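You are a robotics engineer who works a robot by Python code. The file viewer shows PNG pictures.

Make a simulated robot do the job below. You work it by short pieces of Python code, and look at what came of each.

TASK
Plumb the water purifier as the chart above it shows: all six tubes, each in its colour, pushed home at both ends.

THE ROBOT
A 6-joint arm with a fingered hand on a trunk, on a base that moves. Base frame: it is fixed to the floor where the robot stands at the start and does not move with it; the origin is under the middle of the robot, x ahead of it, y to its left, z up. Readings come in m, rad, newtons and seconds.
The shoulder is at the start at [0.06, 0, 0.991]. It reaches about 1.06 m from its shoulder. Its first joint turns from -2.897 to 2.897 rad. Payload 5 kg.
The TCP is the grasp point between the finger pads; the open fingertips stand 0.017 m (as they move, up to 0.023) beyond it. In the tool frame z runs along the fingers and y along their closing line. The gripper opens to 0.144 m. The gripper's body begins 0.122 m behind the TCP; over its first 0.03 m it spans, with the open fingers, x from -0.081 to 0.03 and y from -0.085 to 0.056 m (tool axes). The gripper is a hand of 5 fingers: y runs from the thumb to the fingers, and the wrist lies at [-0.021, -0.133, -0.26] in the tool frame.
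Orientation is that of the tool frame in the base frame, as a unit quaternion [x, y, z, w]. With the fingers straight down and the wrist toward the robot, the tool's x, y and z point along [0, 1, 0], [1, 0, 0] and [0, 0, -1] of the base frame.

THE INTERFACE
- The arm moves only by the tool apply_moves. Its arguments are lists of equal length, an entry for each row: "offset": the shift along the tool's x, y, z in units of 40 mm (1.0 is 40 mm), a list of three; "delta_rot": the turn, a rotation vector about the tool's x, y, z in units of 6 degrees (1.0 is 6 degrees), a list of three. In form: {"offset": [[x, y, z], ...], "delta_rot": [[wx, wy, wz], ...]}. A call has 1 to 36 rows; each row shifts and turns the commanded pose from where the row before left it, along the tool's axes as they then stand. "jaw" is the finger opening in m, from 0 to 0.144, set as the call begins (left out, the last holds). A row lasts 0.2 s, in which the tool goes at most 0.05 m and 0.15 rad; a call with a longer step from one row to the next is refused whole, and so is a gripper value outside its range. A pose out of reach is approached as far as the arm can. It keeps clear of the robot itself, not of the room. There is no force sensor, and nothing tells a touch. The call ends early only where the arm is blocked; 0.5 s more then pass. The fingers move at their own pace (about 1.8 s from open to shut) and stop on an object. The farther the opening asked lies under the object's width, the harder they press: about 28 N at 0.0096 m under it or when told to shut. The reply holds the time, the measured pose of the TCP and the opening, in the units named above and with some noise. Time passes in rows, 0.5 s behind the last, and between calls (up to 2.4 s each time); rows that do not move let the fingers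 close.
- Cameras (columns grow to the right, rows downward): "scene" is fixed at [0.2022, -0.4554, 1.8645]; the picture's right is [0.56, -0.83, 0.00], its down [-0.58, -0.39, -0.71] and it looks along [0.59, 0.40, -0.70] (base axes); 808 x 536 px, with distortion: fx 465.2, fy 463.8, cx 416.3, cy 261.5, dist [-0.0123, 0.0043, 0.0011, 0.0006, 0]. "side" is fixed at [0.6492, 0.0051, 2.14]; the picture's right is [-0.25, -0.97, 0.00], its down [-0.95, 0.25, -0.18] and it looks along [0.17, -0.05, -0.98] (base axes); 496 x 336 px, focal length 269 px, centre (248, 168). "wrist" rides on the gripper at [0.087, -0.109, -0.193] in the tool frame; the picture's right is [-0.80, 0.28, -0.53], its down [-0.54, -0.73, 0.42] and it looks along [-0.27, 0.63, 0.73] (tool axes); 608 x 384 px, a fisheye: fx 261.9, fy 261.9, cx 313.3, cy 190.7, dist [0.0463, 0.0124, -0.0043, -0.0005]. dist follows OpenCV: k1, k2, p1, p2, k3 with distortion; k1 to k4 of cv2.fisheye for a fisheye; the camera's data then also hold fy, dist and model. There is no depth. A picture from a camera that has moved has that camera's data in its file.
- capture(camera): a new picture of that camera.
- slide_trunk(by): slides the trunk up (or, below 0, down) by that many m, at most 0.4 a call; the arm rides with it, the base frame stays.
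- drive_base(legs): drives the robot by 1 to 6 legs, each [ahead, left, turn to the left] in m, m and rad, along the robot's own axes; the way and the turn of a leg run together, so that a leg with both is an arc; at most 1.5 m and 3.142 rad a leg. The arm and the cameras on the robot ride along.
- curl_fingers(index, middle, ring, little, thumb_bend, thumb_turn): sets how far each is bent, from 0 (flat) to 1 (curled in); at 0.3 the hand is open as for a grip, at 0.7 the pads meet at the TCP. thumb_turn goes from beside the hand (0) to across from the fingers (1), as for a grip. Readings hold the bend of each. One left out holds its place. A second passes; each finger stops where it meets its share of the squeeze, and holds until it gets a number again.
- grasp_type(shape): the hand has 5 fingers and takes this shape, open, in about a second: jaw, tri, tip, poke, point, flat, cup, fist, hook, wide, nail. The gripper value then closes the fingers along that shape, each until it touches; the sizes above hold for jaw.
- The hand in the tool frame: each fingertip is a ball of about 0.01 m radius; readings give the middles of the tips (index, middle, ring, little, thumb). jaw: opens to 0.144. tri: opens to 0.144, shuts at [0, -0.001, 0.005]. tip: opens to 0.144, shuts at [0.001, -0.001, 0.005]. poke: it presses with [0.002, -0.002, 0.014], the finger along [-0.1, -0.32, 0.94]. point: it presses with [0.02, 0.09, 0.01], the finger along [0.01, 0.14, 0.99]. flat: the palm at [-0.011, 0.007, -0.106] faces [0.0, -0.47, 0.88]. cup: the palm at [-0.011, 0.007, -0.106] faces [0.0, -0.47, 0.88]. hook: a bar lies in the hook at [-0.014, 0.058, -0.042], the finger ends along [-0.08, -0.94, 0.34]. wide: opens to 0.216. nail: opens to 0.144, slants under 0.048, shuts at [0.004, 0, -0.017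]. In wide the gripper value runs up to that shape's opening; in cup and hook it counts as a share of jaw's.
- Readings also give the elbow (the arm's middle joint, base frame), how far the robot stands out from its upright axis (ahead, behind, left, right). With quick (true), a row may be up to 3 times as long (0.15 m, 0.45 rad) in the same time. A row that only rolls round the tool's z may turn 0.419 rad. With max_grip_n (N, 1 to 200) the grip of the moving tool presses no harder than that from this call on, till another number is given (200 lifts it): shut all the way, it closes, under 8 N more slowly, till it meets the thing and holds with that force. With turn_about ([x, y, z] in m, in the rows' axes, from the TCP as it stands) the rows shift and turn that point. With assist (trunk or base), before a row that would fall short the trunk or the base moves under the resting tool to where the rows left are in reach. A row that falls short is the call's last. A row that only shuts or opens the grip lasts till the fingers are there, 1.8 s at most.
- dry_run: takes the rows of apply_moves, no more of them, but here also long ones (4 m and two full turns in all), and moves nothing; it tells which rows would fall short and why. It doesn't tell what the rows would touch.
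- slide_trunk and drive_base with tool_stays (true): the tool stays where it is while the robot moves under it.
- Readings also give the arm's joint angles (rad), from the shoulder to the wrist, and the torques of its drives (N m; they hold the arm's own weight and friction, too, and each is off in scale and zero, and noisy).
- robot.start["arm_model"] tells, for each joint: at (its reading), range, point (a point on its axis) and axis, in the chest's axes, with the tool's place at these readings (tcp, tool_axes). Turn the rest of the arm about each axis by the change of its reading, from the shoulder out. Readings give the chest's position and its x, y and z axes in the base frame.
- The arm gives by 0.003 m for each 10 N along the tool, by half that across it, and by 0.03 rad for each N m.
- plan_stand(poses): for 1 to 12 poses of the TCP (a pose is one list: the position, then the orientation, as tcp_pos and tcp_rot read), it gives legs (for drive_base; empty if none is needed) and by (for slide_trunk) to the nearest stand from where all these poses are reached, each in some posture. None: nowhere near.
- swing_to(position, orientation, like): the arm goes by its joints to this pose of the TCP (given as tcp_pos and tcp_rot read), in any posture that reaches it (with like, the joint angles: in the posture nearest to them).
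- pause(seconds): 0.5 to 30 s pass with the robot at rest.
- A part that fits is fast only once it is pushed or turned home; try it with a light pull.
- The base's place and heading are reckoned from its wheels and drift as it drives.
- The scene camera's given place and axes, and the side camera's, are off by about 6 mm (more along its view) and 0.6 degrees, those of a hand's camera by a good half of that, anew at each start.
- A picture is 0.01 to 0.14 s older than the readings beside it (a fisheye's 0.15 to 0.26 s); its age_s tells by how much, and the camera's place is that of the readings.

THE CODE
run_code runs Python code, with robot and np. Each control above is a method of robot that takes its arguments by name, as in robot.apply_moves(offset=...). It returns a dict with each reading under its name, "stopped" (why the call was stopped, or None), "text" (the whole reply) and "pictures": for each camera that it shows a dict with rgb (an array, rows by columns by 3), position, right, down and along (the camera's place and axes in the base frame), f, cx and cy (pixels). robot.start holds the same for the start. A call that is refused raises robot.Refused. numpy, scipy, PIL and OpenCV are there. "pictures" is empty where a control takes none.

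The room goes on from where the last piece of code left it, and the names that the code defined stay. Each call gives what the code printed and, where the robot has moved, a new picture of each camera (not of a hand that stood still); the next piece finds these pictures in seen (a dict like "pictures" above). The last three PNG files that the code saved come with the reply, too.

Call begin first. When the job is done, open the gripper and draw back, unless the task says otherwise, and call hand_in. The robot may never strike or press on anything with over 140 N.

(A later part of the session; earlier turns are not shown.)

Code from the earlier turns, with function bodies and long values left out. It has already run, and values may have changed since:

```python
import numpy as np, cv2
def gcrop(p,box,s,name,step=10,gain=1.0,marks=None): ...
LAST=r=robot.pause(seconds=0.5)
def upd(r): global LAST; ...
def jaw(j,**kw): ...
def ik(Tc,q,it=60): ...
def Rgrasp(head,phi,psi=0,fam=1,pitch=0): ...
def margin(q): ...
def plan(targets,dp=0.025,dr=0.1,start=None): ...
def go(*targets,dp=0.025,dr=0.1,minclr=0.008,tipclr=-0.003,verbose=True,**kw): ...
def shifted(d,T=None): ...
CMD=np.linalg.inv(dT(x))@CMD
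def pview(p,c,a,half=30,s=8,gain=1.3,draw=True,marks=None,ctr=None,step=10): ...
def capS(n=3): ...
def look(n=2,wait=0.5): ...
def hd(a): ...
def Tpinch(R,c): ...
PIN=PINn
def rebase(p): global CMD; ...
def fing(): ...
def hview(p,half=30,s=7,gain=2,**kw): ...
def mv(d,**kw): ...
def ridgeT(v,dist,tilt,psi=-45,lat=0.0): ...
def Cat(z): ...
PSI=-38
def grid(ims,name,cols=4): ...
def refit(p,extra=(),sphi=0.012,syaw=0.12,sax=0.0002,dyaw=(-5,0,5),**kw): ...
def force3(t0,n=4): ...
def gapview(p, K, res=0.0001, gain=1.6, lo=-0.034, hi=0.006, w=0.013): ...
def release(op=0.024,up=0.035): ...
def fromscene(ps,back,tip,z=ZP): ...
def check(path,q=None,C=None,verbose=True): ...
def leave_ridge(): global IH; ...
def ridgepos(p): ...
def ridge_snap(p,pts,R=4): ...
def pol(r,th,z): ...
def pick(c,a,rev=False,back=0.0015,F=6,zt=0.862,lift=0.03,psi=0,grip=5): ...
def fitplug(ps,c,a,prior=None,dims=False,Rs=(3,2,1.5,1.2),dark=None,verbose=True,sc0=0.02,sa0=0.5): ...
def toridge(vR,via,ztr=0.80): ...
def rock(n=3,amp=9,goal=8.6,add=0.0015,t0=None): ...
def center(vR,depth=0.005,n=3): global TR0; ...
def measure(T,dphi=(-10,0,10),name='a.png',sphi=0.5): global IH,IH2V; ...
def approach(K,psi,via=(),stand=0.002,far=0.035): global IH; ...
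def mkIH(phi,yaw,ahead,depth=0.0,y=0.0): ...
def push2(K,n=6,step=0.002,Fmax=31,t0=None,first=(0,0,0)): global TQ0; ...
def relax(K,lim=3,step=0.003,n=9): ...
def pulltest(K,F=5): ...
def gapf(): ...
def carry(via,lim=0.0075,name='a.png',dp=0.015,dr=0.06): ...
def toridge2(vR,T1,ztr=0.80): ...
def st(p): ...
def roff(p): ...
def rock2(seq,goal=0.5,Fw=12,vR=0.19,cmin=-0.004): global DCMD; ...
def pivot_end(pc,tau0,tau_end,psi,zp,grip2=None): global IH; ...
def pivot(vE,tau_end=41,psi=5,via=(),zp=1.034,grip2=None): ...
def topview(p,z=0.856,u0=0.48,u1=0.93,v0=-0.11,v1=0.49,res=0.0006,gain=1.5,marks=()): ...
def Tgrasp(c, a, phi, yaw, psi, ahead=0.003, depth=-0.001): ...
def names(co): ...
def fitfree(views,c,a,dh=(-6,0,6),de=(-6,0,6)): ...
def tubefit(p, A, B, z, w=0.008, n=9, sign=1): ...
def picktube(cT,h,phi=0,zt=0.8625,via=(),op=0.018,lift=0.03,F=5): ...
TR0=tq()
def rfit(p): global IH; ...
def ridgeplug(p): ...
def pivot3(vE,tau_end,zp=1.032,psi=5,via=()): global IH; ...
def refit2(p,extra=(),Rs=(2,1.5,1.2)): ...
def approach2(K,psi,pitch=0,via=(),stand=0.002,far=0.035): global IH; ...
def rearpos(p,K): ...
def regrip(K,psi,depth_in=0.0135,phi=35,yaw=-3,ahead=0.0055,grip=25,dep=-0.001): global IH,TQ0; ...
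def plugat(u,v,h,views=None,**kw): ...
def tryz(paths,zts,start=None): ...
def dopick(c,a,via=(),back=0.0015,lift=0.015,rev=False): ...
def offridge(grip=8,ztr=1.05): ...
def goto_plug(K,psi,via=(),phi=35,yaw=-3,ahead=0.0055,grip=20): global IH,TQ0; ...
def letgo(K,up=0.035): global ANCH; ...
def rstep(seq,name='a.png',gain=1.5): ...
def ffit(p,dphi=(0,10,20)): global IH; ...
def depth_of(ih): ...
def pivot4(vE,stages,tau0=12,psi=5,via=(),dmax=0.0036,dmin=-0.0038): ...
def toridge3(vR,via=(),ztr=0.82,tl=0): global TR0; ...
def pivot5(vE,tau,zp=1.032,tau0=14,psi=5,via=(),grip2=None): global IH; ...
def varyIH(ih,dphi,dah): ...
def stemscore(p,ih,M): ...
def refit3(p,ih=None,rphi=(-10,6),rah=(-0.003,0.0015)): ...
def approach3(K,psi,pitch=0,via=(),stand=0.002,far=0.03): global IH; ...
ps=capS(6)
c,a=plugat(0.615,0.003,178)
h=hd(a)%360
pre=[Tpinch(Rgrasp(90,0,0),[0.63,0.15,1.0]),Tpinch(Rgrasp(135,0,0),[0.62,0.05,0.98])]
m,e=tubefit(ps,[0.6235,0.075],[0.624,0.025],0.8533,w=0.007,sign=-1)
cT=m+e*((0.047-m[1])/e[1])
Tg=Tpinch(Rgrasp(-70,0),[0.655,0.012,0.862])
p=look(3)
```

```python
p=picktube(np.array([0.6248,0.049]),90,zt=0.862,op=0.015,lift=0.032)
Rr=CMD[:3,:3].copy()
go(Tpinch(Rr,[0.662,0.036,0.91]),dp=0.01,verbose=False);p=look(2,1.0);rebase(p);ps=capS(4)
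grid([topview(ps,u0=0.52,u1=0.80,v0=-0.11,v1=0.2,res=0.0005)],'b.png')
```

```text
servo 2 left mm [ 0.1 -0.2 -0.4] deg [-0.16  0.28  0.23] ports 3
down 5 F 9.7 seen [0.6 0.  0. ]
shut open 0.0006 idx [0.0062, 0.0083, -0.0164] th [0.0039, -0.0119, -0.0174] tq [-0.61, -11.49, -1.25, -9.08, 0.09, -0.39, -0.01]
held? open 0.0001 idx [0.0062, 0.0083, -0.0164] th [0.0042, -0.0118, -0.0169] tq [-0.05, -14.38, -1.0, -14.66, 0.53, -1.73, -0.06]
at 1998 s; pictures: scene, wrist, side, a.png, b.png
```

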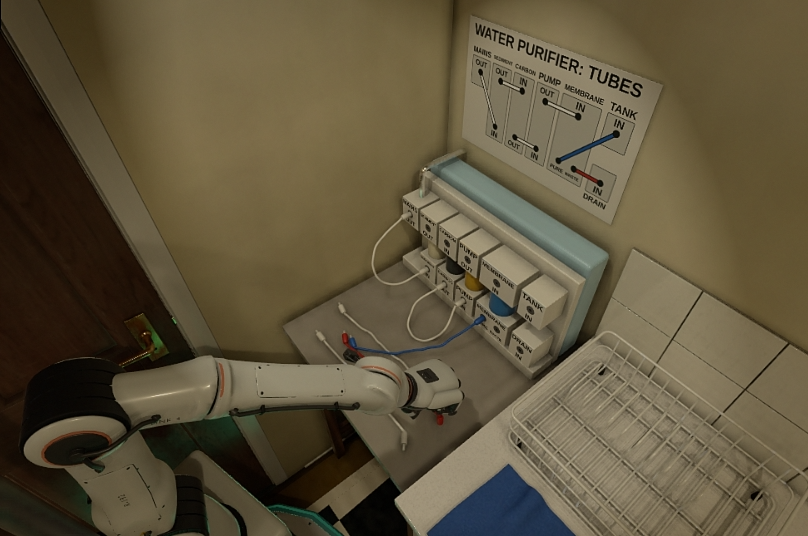

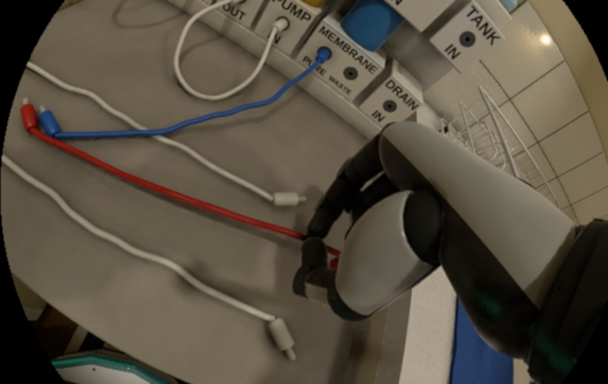

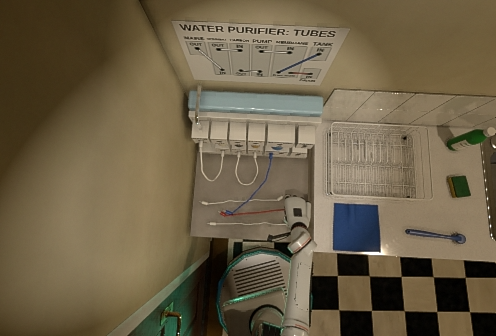

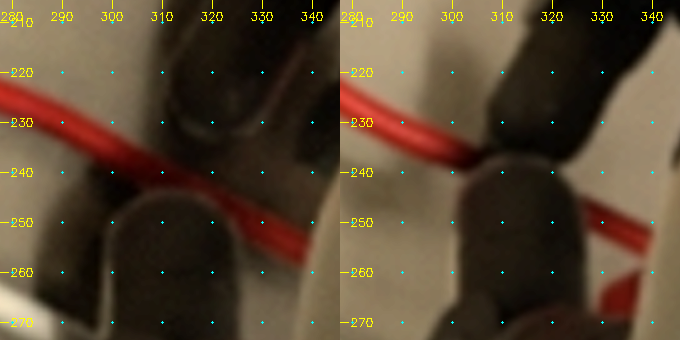

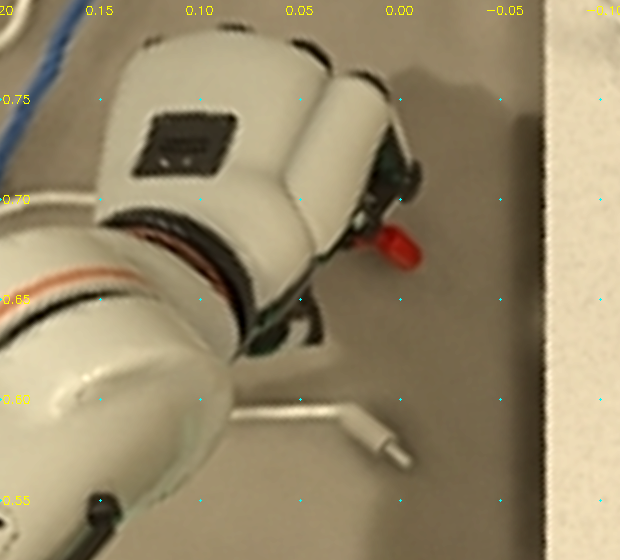

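```python
go(Tpinch(Rr,[0.662,0.038,0.897]),Tpinch(Rr,[0.657,0.052,0.882]),Tpinch(Rr,[0.651,0.068,0.869]),dp=0.004,verbose=False,minclr=0.003)
jaw(0.016,max_grip_n=10);upd(robot.pause(seconds=1.0));mv([0,0,0.012],dp=0.004);mv([0,0.0,0.03],dp=0.012,jaw=0.027)
go(Tpinch(Rgrasp(45,0),[0.66,0.12,1.0]),Tpinch(Rgrasp(0,0),[0.68,0.16,1.05]),verbose=False);p=look(2);rebase(p);ps=capS(6)
grid([topview(ps)],'a.png')
```

```text
at 2010 s; pictures: scene, wrist, side, a.png
```

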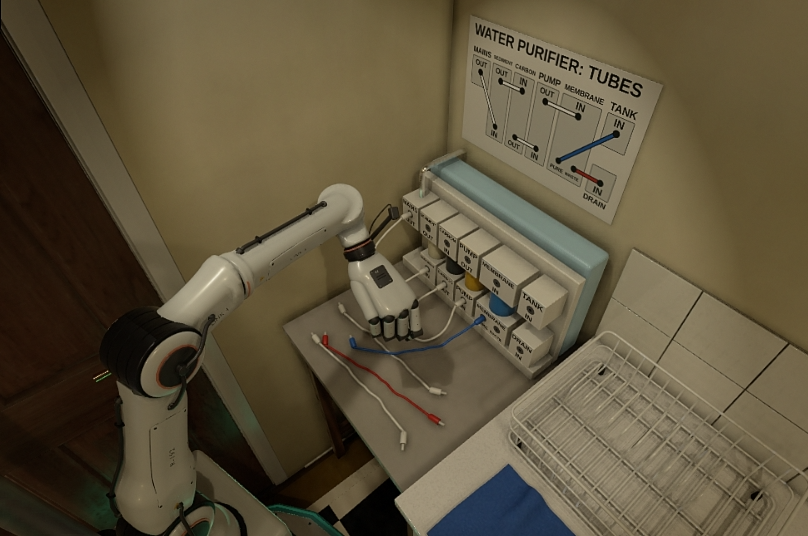

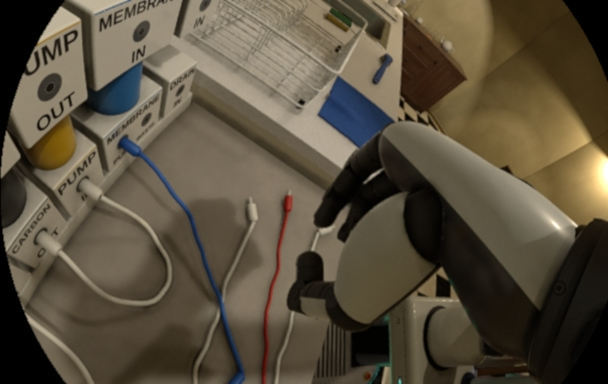

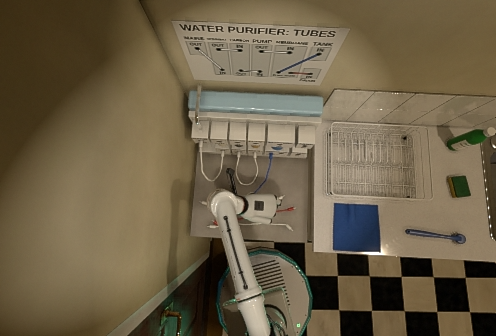

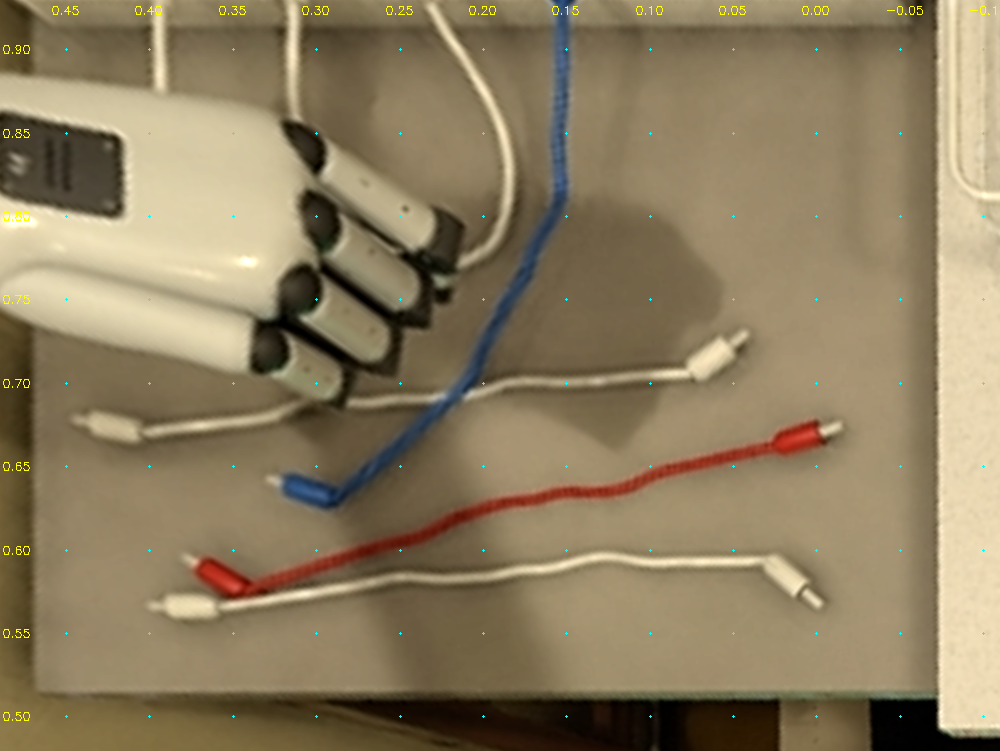

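```python
def desc(T):
    x=T[:3,0];z=T[:3,2];pc=(T@np.r_[PIN,1])[:3];h=np.degrees(np.arctan2(x[1],x[0]));return 'h %.0f xel %.0f yel %.0f p %s'%(h,np.degrees(np.arcsin(x[2])),np.degrees(np.arcsin(T[2,1])),np.round(pc,3))
for k,v in list(globals().items()):
    if isinstance(v,(list,tuple)) and len(v) and all(isinstance(x,np.ndarray) and x.shape==(4,4) for x in v) and k not in('path',) and len(v)<12:
        print(k);[print('   ',desc(T)) for T in v]
c,a=plugat(0.667,0.011,-75,views=[ps,p])
```

```text
L
    h -11 xel 35 yel -15 p [0.81  0.28  0.948]
    h -18 xel 32 yel -25 p [0.851 0.343 0.923]
HE
    h 161 xel -32 yel 25 p [ 0.09  -0.118 -0.208]
    h 160 xel -32 yel 25 p [ 0.09  -0.119 -0.207]
    h 161 xel -32 yel 25 p [ 0.089 -0.116 -0.207]
    h 160 xel -32 yel 25 p [ 0.09  -0.118 -0.208]
    h 160 xel -32 yel 25 p [ 0.089 -0.118 -0.207]
    h 160 xel -32 yel 25 p [ 0.089 -0.118 -0.206]
    h 160 xel -32 yel 25 p [ 0.088 -0.119 -0.207]
    h 160 xel -32 yel 25 p [ 0.088 -0.119 -0.207]
    h 160 xel -32 yel 25 p [ 0.09  -0.118 -0.21 ]
pre
    h 90 xel 0 yel 0 p [0.63 0.15 1.  ]
    h 135 xel 0 yel 0 p [0.62 0.05 0.98]
via
    h 20 xel 38 yel 0 p [0.78 0.17 1.25]
    h -10 xel 38 yel 0 p [0.75 0.19 1.25]
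    h -15 xel 38 yel 0 p [0.77 0.17 1.17]
    h -20 xel 36 yel 0 p [0.81 0.13 1.09]
back
    h 114 xel 28 yel 38 p [0.886 0.19  1.153]
    h 56 xel 29 yel 10 p [0.82 0.19 1.1 ]
    h -3 xel 33 yel -5 p [0.82 0.19 1.03]
    h -30 xel 36 yel -0 p [0.835 0.19  1.03 ]
    h -12 xel 31 yel -15 p [0.846 0.267 0.924]
    h -12 xel 31 yel -15 p [0.902 0.267 0.924]
fit c [666.8  10.8 857.8] head -75.5 elev 0.0 score 94.8
at 2010 s; pictures: none, as the robot has not moved
```

```python
def P(h,phi,psi,*pos): return Tpinch(Rgrasp(h,phi,psi),list(pos))
pre=[P(-35,0,0,0.67,0.08,1.0)]
Tg=Tpinch(Rgrasp(hd(a),0),[c[0],c[1],0.862])
via=[P(-72,14,0,0.672,0.03,0.93),P(-58,27,0,0.68,0.08,1.02),P(-35,36,0,0.69,0.13,1.12),P(-10,38,0,0.70,0.15,1.25),P(25,38,0,0.76,0.08,1.26)]
tryz(pre+[shifted([0,0,0.05],Tg),Tg]+via,(1.0,1.1))
via2=[P(55,34,-10,0.785,0.06,1.21),P(75,22,-25,0.83,0.08,1.18)]
q=np.array(LAST['joint angles']);r=check(plan(pre+[Tg]+via,0.015,0.06),verbose=False);q=r['qf']
for zt in (0.8,0.82,0.9,1.0):
    q1=q.copy()
    for zz in np.linspace(1.004,zt,8): q1,e=ik(np.linalg.inv(Cat(zz))@via[-1],q1)
    print(zt,e,margin(q1));r=check(plan(via2+[ridgeT(0.105,0.05,8,PSI),ridgeT(0.105,0.018,0,PSI),ridgeT(0.105,0.010,0,PSI),ridgeT(0.11,0.010,18,PSI)],0.015,0.06,start=via[-1]),q=q1,C=Cat(zt))
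```

```text
1.0 slide err 0.0000 {'err': 0.0, 'margin': 0.52, 'maxdq': 0.09, 'minq6': 1.09, 'q': array([ 0.22, -0.11,  1.58, -0.82,  1.09,  1.31]), 'tips': (0.0017, 'itip', 'table', 26), 'body': (0.0087, 'iDIP', 'table', 26)}
1.1 slide err 0.0000 {'err': 0.0, 'margin': 0.55, 'maxdq': 0.09, 'minq6': 0.84, 'q': array([ 0.22, -0.13,  1.85, -0.87,  0.84,  1.57]), 'tips': (0.0017, 'itip', 'table', 26), 'body': (0.0087, 'iDIP', 'table', 26)}
0.8 2.0097986787102074e-06 0.5590965912554886
{'err': np.float64(0.0), 'margin': np.float64(0.64), 'maxdq': np.float64(0.16), 'minq6': np.float64(0.45), 'q': array([ 0.46,  0.24,  1.23,  0.73,  0.61, -0.82]), 'tips': (0.0118, 'itip', 'pur', 27), 'body': (0.0297, 'rPIP', 'pur', 33)}
0.82 9.27396094645686e-08 0.7439492763599633
{'err': np.float64(0.0), 'margin': np.float64(0.8), 'maxdq': np.float64(0.19), 'minq6': np.float64(0.39), 'q': array([ 0.46,  0.23,  1.29,  0.81,  0.57, -0.89]), 'tips': (0.0118, 'itip', 'pur', 27), 'body': (0.0297, 'rPIP', 'pur', 33)}
0.9 7.700120756987011e-07 1.1877736799099954
{'err': np.float64(0.0), 'margin': np.float64(1.03), 'maxdq': np.float64(0.4), 'minq6': np.float64(0.16), 'q': array([ 0.46,  0.22,  1.5 ,  1.21,  0.48, -1.28]), 'tips': (0.0118, 'itip', 'pur', 27), 'body': (0.0297, 'rPIP', 'pur', 33)}
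1.0 1.0457008599026812e-06 0.9848242179496569
{'err': np.float64(0.0), 'margin': np.float64(-0.01), 'maxdq': np.float64(0.6), 'minq6': np.float64(0.1), 'q': array([ 0.46,  0.26,  1.69,  1.74,  0.49, -1.86]), 'tips': (0.0118, 'itip', 'pur', 27), 'body': (0.0297, 'rPIP', 'pur', 33)}
at 2010 s; pictures: none, as the robot has not moved
```

```python
p,c,a=dopick(c,a,via=pre,back=0.0015,lift=0.012);print('gap %.1f'%gapf())
```

```text
at [0.6647 0.0142 0.894 ] err mm/deg [-0.4 -1.3 -1. ] [0.16 0.04 0.29] open 0.0237
fit c [667.8   8.5 857.8] head -75.6 elev 0.0 score 37.0
ports 0 diff [ 1.  -2.3  0. ]
servo 2 left mm [-0.3 -1.7 -1.4] deg [-0.19 -0.1  -0.3 ] ports 0
down 5 F 8.5 seen [-0.6 -0.6 -0. ]
shut open 0.0115 idx [0.0058, 0.0134, -0.017] th [0.0034, -0.0174, -0.0178] tq [-0.31, -27.07, -1.41, -10.39, -0.2, 0.57, -0.01]
held? open 0.0107 idx [0.0035, 0.0145, -0.0161] th [0.0034, -0.0174, -0.0178] tq [-0.27, -29.65, -1.41, -11.85, -0.67, 1.01, 0.03]
gap 11.9
at 2031 s; pictures: scene, wrist, side, b.png, a.png
```

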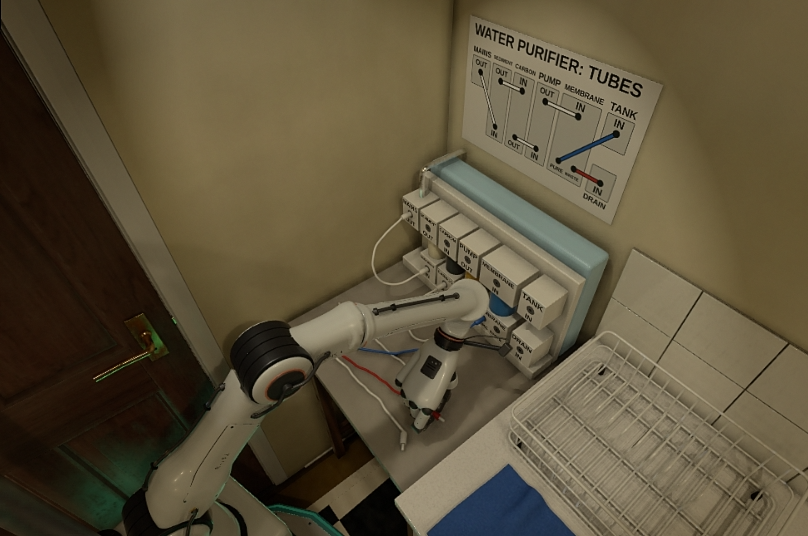

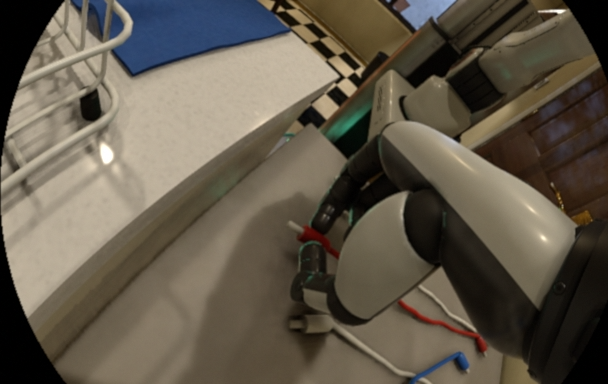

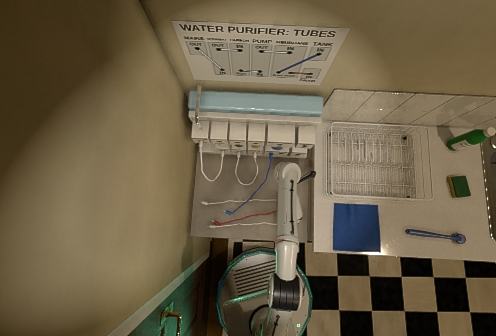

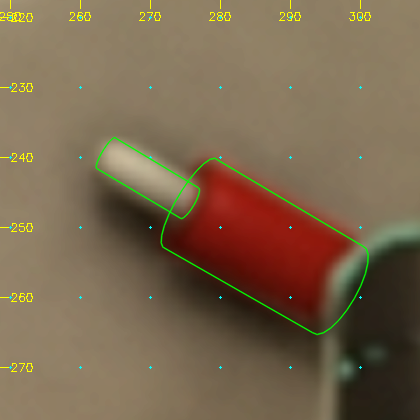

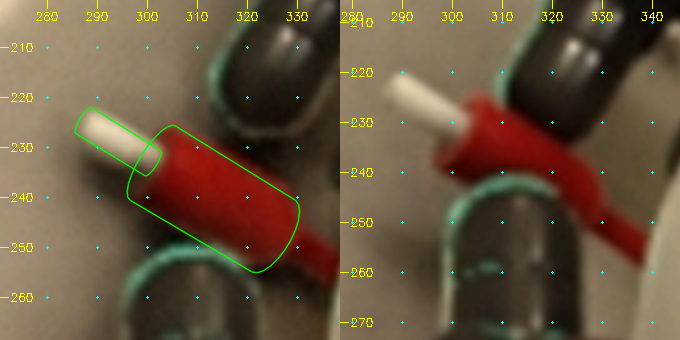

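```python
ok=carry(via);print(ok)
```

```text
open 0.0108 gap 11.8 [0.672 0.029 0.913]
open 0.0108 gap 11.8 [0.682 0.076 1.003]
open 0.0108 gap 11.8 [0.696 0.125 1.104]
open 0.0108 gap 11.8 [0.708 0.148 1.234]
open 0.0108 gap 11.8 [0.767 0.083 1.244]
True
at 2044 s; pictures: scene, wrist, side, a.png
```

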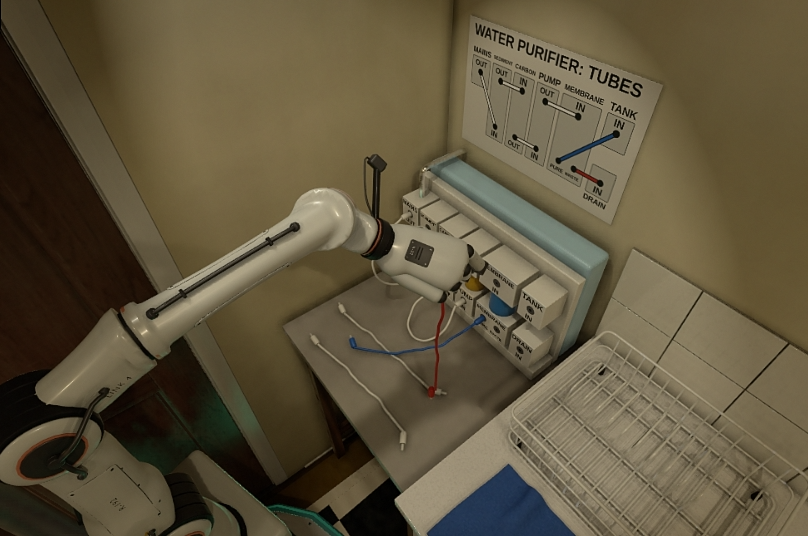

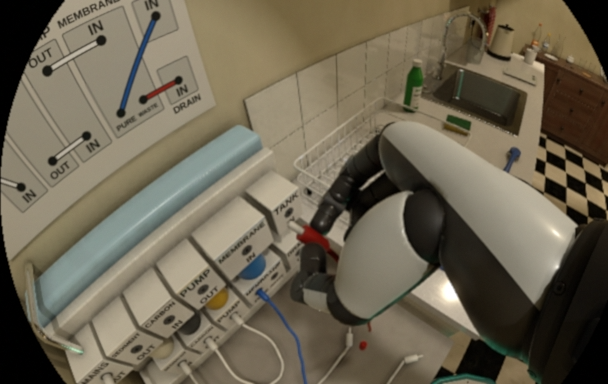

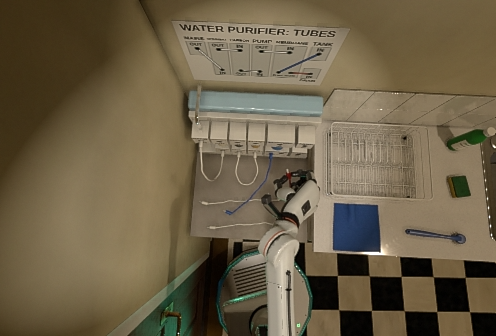

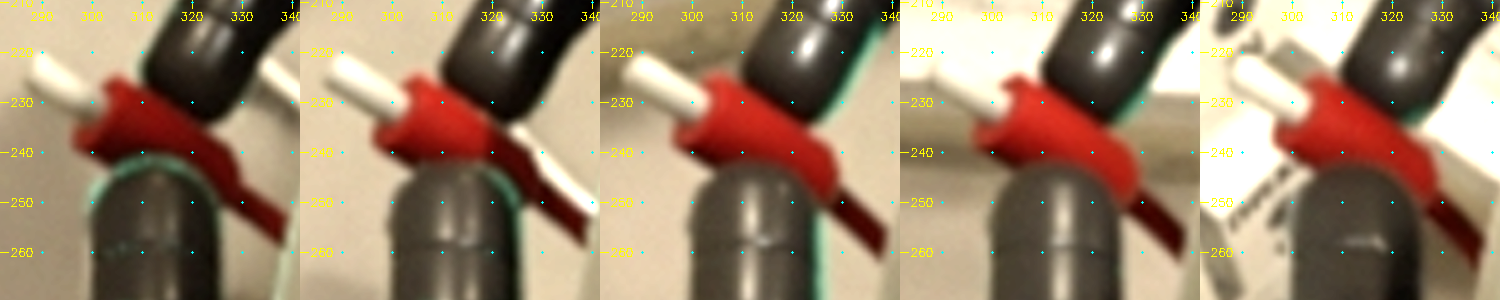

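```python
via2=[P(50,36,-5,0.815,0.05,1.255),P(65,30,-15,0.825,0.06,1.20),P(80,20,-28,0.86,0.09,1.17)]
p=toridge3(0.105,via2,ztr=0.81,tl=0)
IH=mkIH(0,0,0.002,0.004);grid([rfit(p),hview(p,30,5,gain=1.5)],'a.png');print(ridgepos(p))
```

```text
trunk 0.806 [0.765 0.08  1.245] [0.227, 0.192, 0.0, 0.695, -0.935, 1.738, 0.789]
servo 0 left mm [0.2 0.5 0.2] deg [-0.    0.02 -0.14] ports 4
open 0.0105 idx [0.0053, 0.0124, -0.0164] th [0.0042, -0.0165, -0.0182] tq [0.24, -25.46, -1.07, -17.43, 0.28, -3.15, 0.1] 8.9
in hand c [  7.9  -1.3 -13.4] phi -23.7 yaw -2.1 depth 5.1 ahead 2.6 score 26.1
(18.0, -0.2)
at 2060 s; pictures: scene, wrist, side, a.png
```

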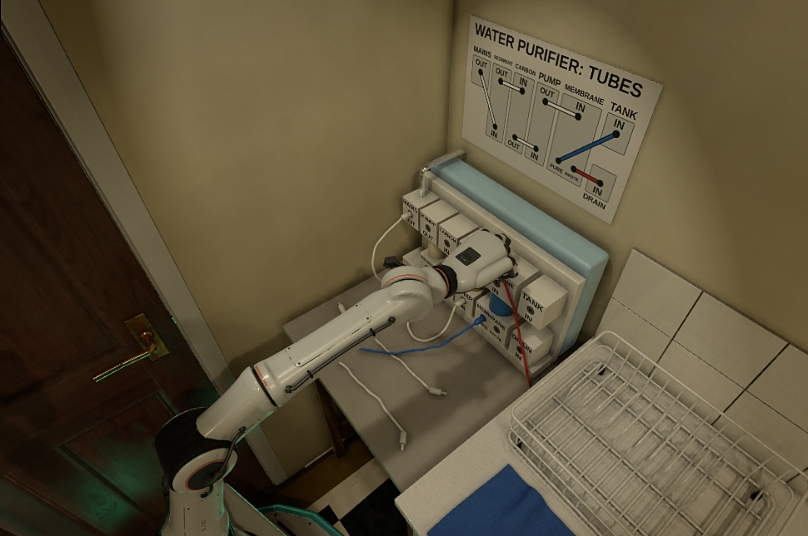

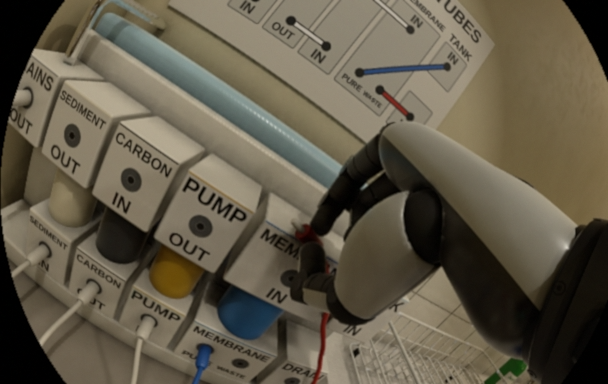

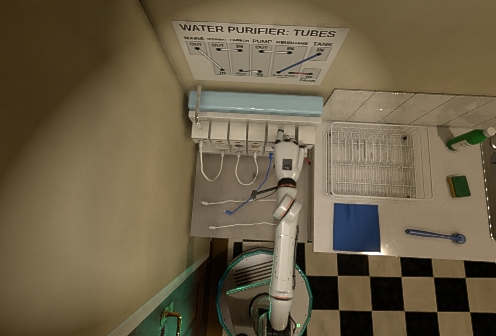

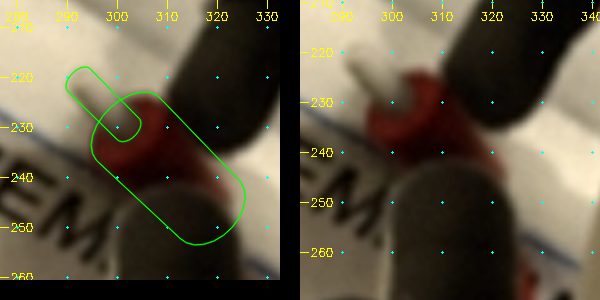

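```python
p=rstep([(0,14.5,0.105),(0,12,0.105),(0,10,0.105)])
```

```text
tilt 0 cmd 14.5: d 17.1 lat -0.0 v 105.7 open 10.7 gap 8.9 | in hand c [  7.8  -1.3 -11.6] phi -26.0 yaw 1.9 depth 6.8 ahead 1.5 score 28.3
tilt 0 cmd 12.0: d 15.8 lat 0.1 v 106.3 open 10.7 gap 8.9 | in hand c [  7.5  -1.2 -11.7] phi -19.8 yaw 5.8 depth 6.3 ahead 1.9 score 29.9
tilt 0 cmd 10.0: d 13.2 lat -0.4 v 105.6 open 10.6 gap 8.7 | in hand c [  7.2  -1.4 -11.5] phi -7.6 yaw 5.2 depth 6.0 ahead 2.8 score 25.9
at 2063 s; pictures: scene, wrist, side, a.png
```

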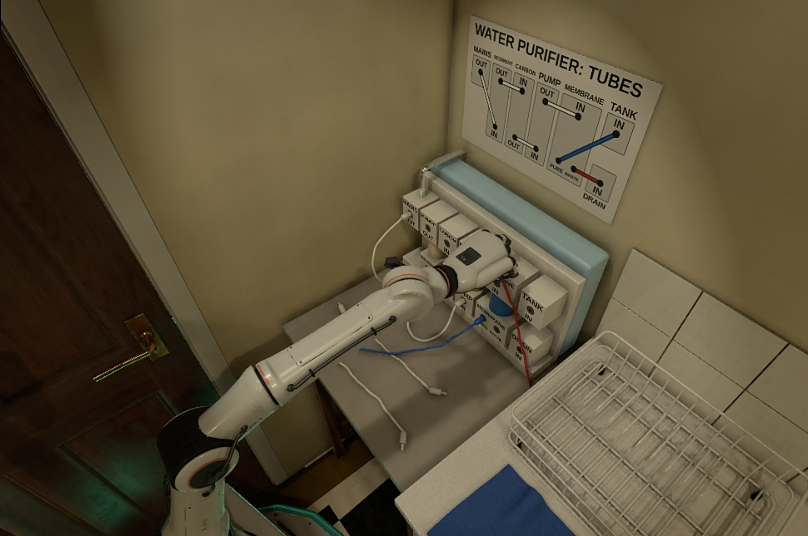

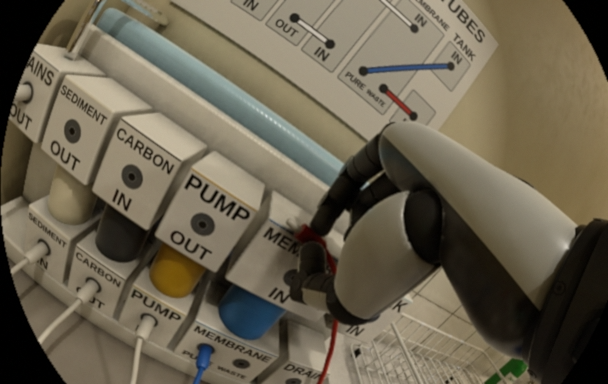

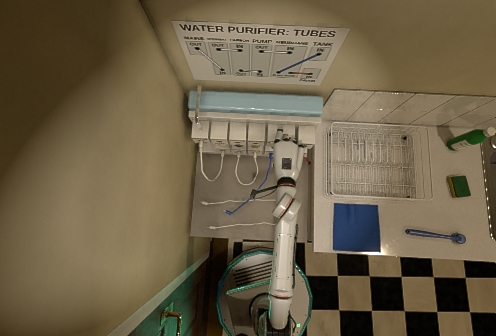

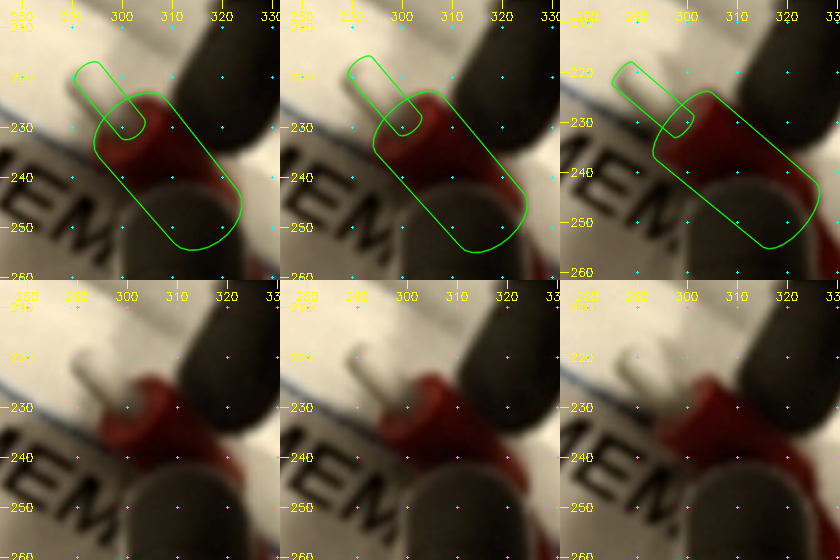

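```python
IH=mkIH(0,0,0.003,0.004)
p=rstep([(0,8,0.105),(8,7,0.107)]);print(force3(TR0,2))
```

```text
tilt 0 cmd 8.0: d 12.5 lat -0.7 v 105.7 open 10.8 gap 8.7 | in hand c [  7.5  -1.6 -12.5] phi -5.3 yaw 6.1 depth 4.9 ahead 3.4 score 23.6
tilt 8 cmd 7.0: d 12.3 lat 1.4 v 106.5 open 10.1 gap 9.6 | in hand c [  6.1  -1.6 -12.3] phi 0.3 yaw 10.6 depth 4.6 ahead 2.4 score 30.4
(array([-5.1, -2.9,  2.5]), array([0.7, 0.3, 0.3]))
at 2067 s; pictures: scene, wrist, side, a.png
```

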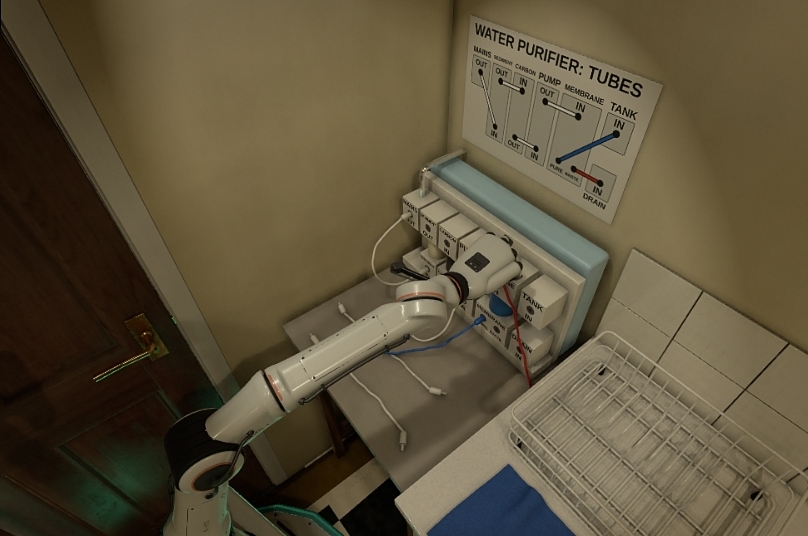

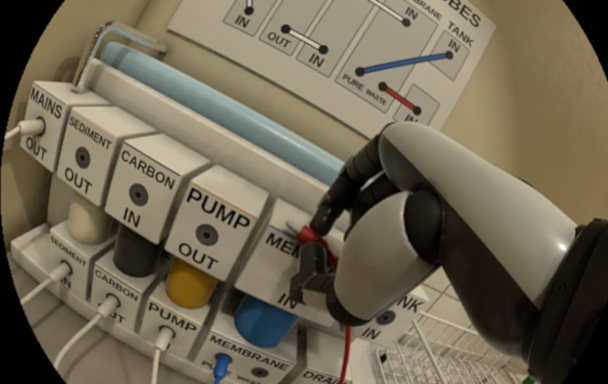

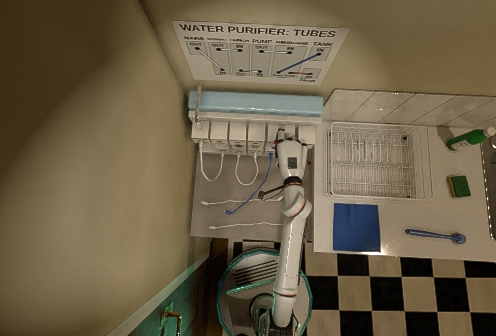

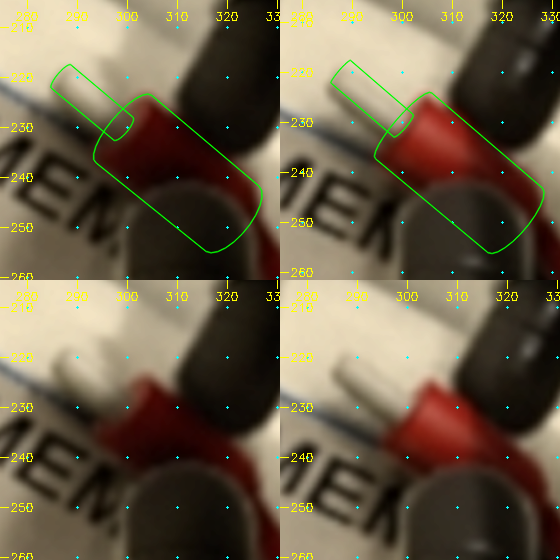

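```python
IH=mkIH(5,0,0.003,0.004)
p=rstep([(14,6.5,0.109)]);print(force3(TR0,2),fing())
```

```text
tilt 14 cmd 6.5: d 11.4 lat 0.9 v 107.3 open 10.4 gap 9.9 | in hand c [  4.1  -2.2 -13.3] phi 10.2 yaw -2.5 depth 3.5 ahead 1.3 score 25.9
(array([-1.8, -4.5,  4. ]), array([0.8, 0.3, 0.3])) open 0.0104 idx [0.0047, 0.0121, -0.0162] th [0.0025, -0.0178, -0.0179] tq [-1.44, -20.88, -1.19, -14.88, 1.11, -1.92, -0.02]
at 2069 s; pictures: scene, wrist, side, a.png
```

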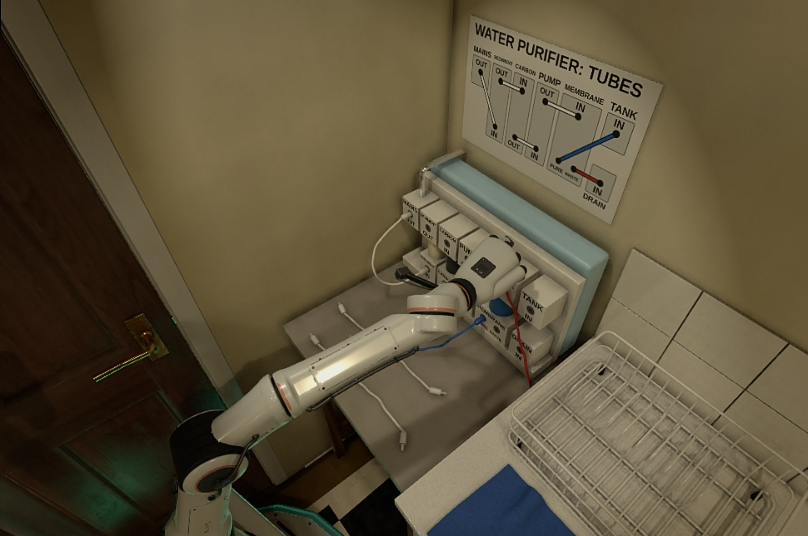

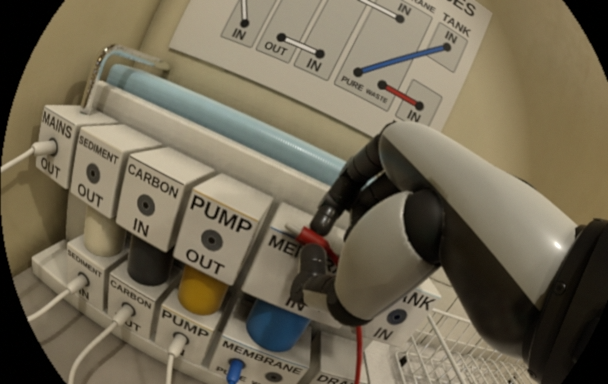

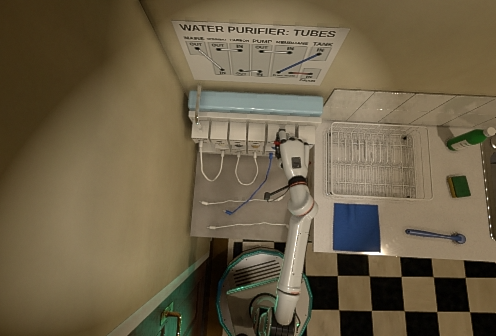

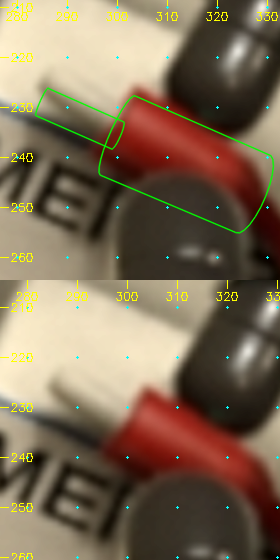

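```python
IH=mkIH(12,0,0.003,0.003)
p=rstep([(17,5,0.1085)]);print(force3(TR0,2),fing())
```

```text
tilt 17 cmd 5.0: d 10.6 lat 0.9 v 107.8 open 10.7 gap 10.4 | in hand c [  5.7  -2.  -13.2] phi 3.9 yaw 5.0 depth 3.7 ahead 2.4 score 27.5
(array([-2.6, -4.7,  3.9]), array([0.8, 0.4, 0.3])) open 0.0107 idx [0.005, 0.0126, -0.0184] th [0.0025, -0.0178, -0.0179] tq [-1.24, -20.22, -0.86, -15.41, 1.15, -1.96, -0.08]
at 2072 s; pictures: scene, wrist, side, a.png
```

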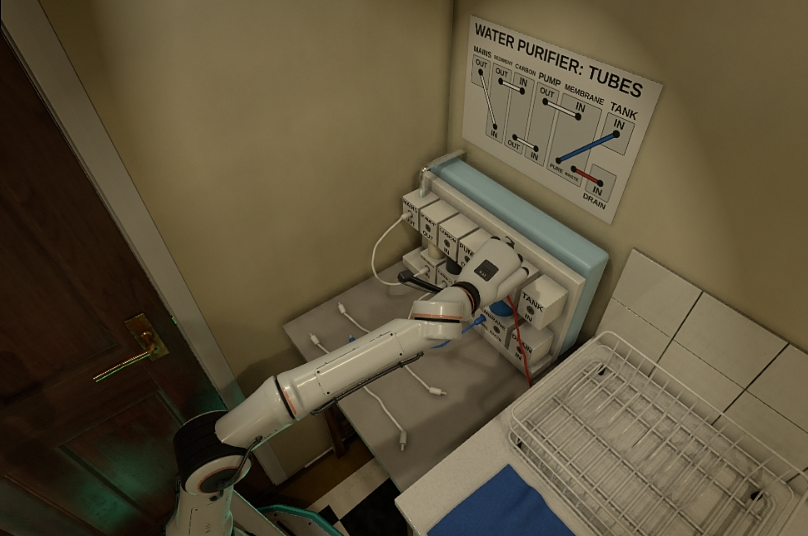

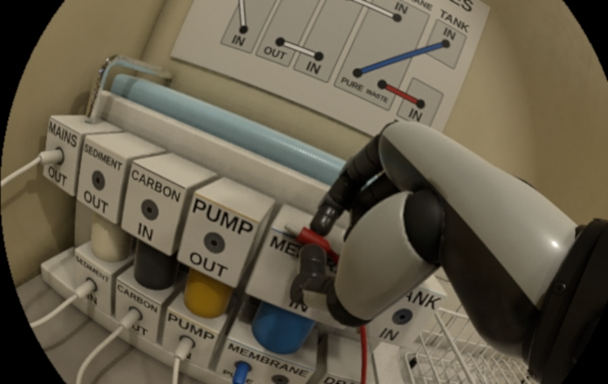

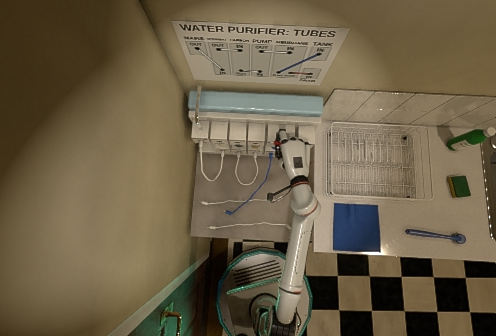

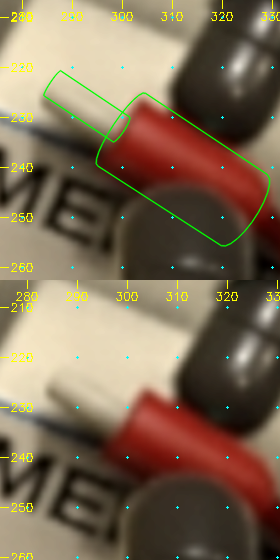

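```python
IH=mkIH(12,0,0.003,0.002)
p=rstep([(11,4.6,0.1075)]);print(force3(TR0,2),fing())
```

```text
tilt 11 cmd 4.6: d 9.8 lat 0.0 v 107.3 open 11.3 gap 11.0 | in hand c [  5.6  -1.3 -14.3] phi 16.1 yaw 2.6 depth 2.0 ahead 2.7 score 25.6
(array([-5.8, -2.5,  2.3]), array([0.8, 0.3, 0.3])) open 0.0112 idx [0.0044, 0.0134, -0.0173] th [0.0043, -0.0176, -0.0174] tq [-0.26, -20.94, -1.23, -16.68, 0.86, -2.95, -0.06]
at 2074 s; pictures: scene, wrist, side, a.png
```

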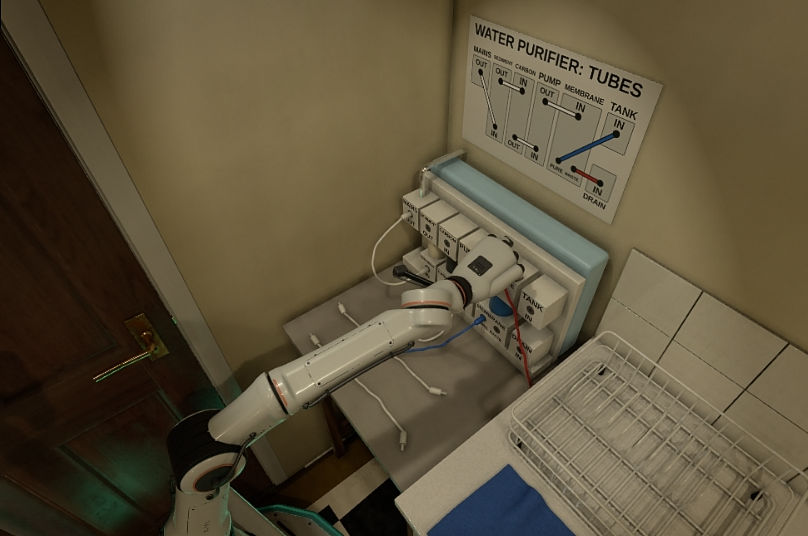

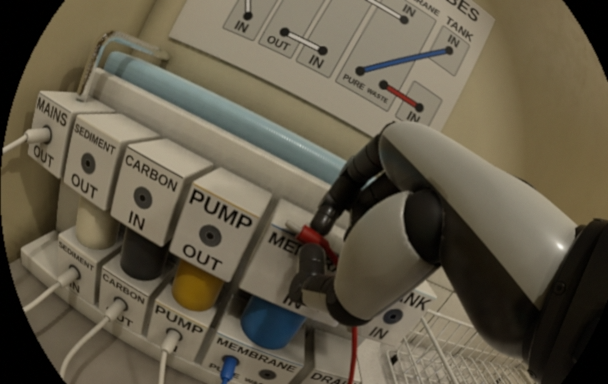

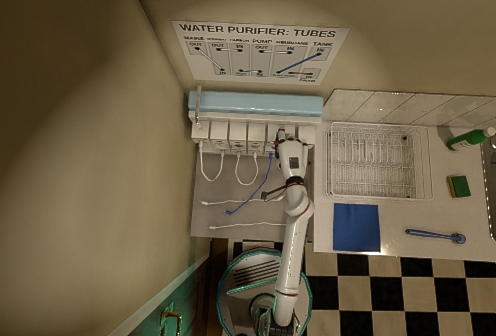

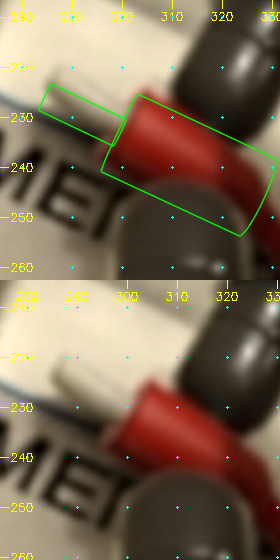

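```python
IH=mkIH(15,0,0.003,0.001)
p=rstep([(17,4.3,0.1085)]);print(force3(TR0,2),fing())
```

```text
tilt 17 cmd 4.3: d 7.3 lat -0.7 v 108.8 open 10.6 gap 11.0 | in hand c [  4.9  -1.5 -16.5] phi 10.9 yaw -1.7 depth 0.2 ahead 1.5 score 27.8
deep enough
(array([-1.2, -4.4, -0.1]), array([0.8, 0.4, 0.3])) open 0.0106 idx [0.0044, 0.0134, -0.0173] th [0.0043, -0.0176, -0.0174] tq [-0.93, -23.46, -0.89, -17.73, 1.56, -2.3, 0.06]
at 2077 s; pictures: scene, wrist, side, a.png
```

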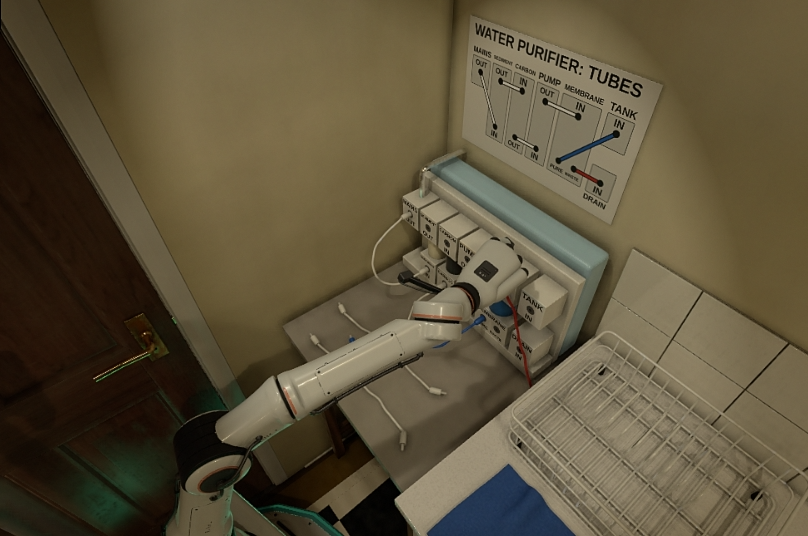

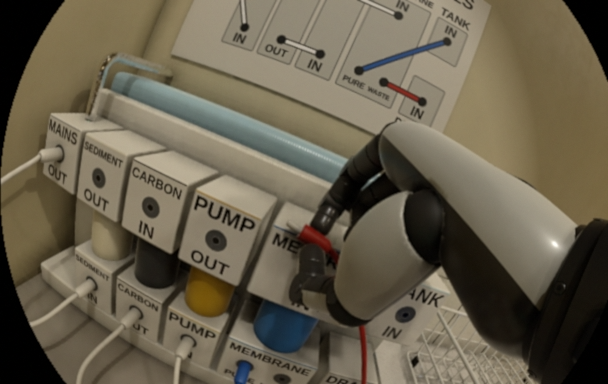

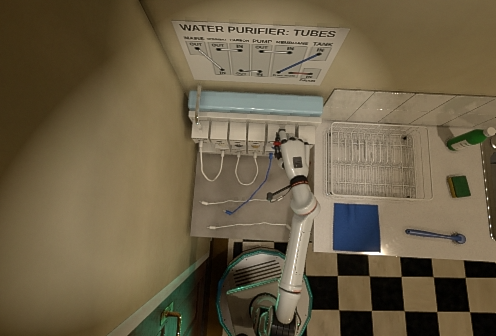

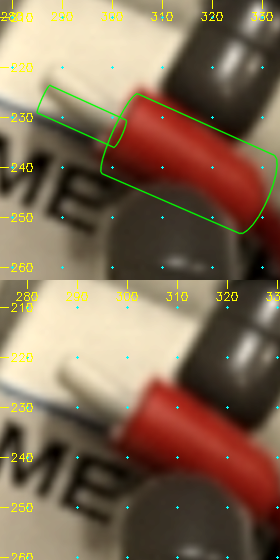

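```python
IH=mkIH(15,0,0.002,0.0)
p=rstep([(17,3.4,0.1075)]);print(force3(TR0,2),fing())
```

```text
tilt 17 cmd 3.4: d 7.0 lat -0.3 v 108.8 open 11.5 gap 12.0 | in hand c [  5.2  -2.  -17.2] phi 12.0 yaw -0.8 depth -0.6 ahead 1.6 score 28.7
deep enough
(array([-2.8, -3.3,  0.5]), array([0.8, 0.4, 0.3])) open 0.0115 idx [0.0044, 0.0134, -0.0173] th [0.0043, -0.0186, -0.0172] tq [0.1, -22.58, -1.55, -17.4, 1.45, -2.56, 0.02]
at 2079 s; pictures: scene, wrist, side, a.png
```

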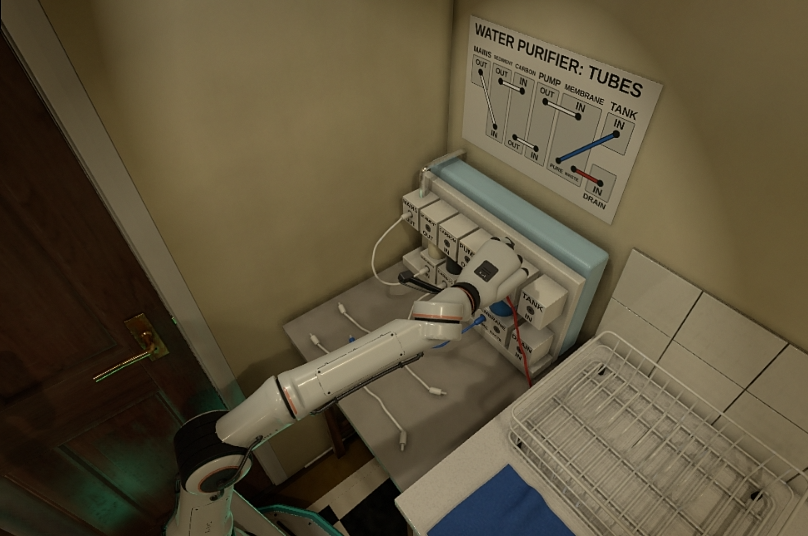

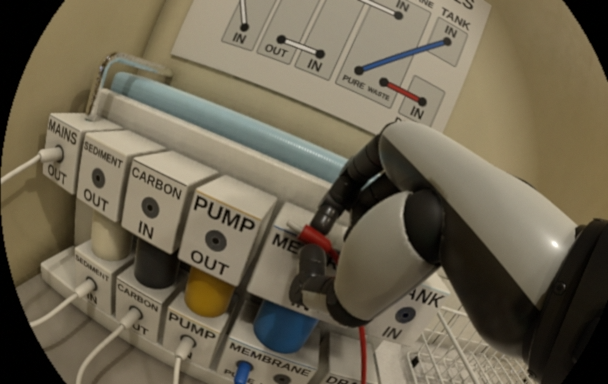

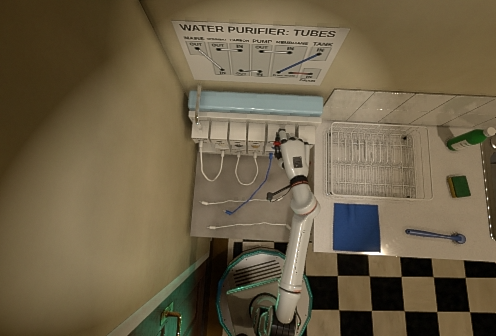

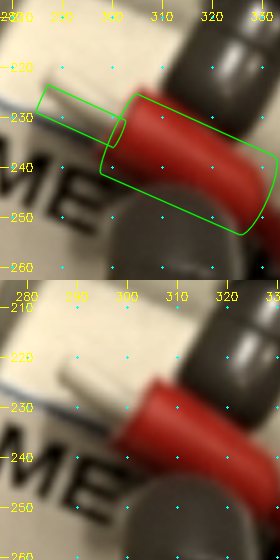

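```python
jaw(0.0,max_grip_n=8);p=look(3,1.0);print(fing(),'%.1f'%gapf(),ridgepos(p),force3(TR0,2));grid([rfit(p),gcrop(p,(275,205,345,275),6,None,gain=1.5)],'a.png')
```

```text
open 0.0109 idx [0.0044, 0.0134, -0.0173] th [0.0038, -0.0184, -0.0185] tq [0.06, -22.68, -0.73, -18.15, 1.41, -2.72, 0.0] 11.8 (7.2, -0.4) (array([-2.4, -3.1, -0.4]), array([0.8, 0.4, 0.3]))
in hand c [  5.   -1.8 -17. ] phi 11.8 yaw -1.2 depth -0.3 ahead 1.5 score 28.2
at 2082 s; pictures: scene, wrist, side, a.png
```

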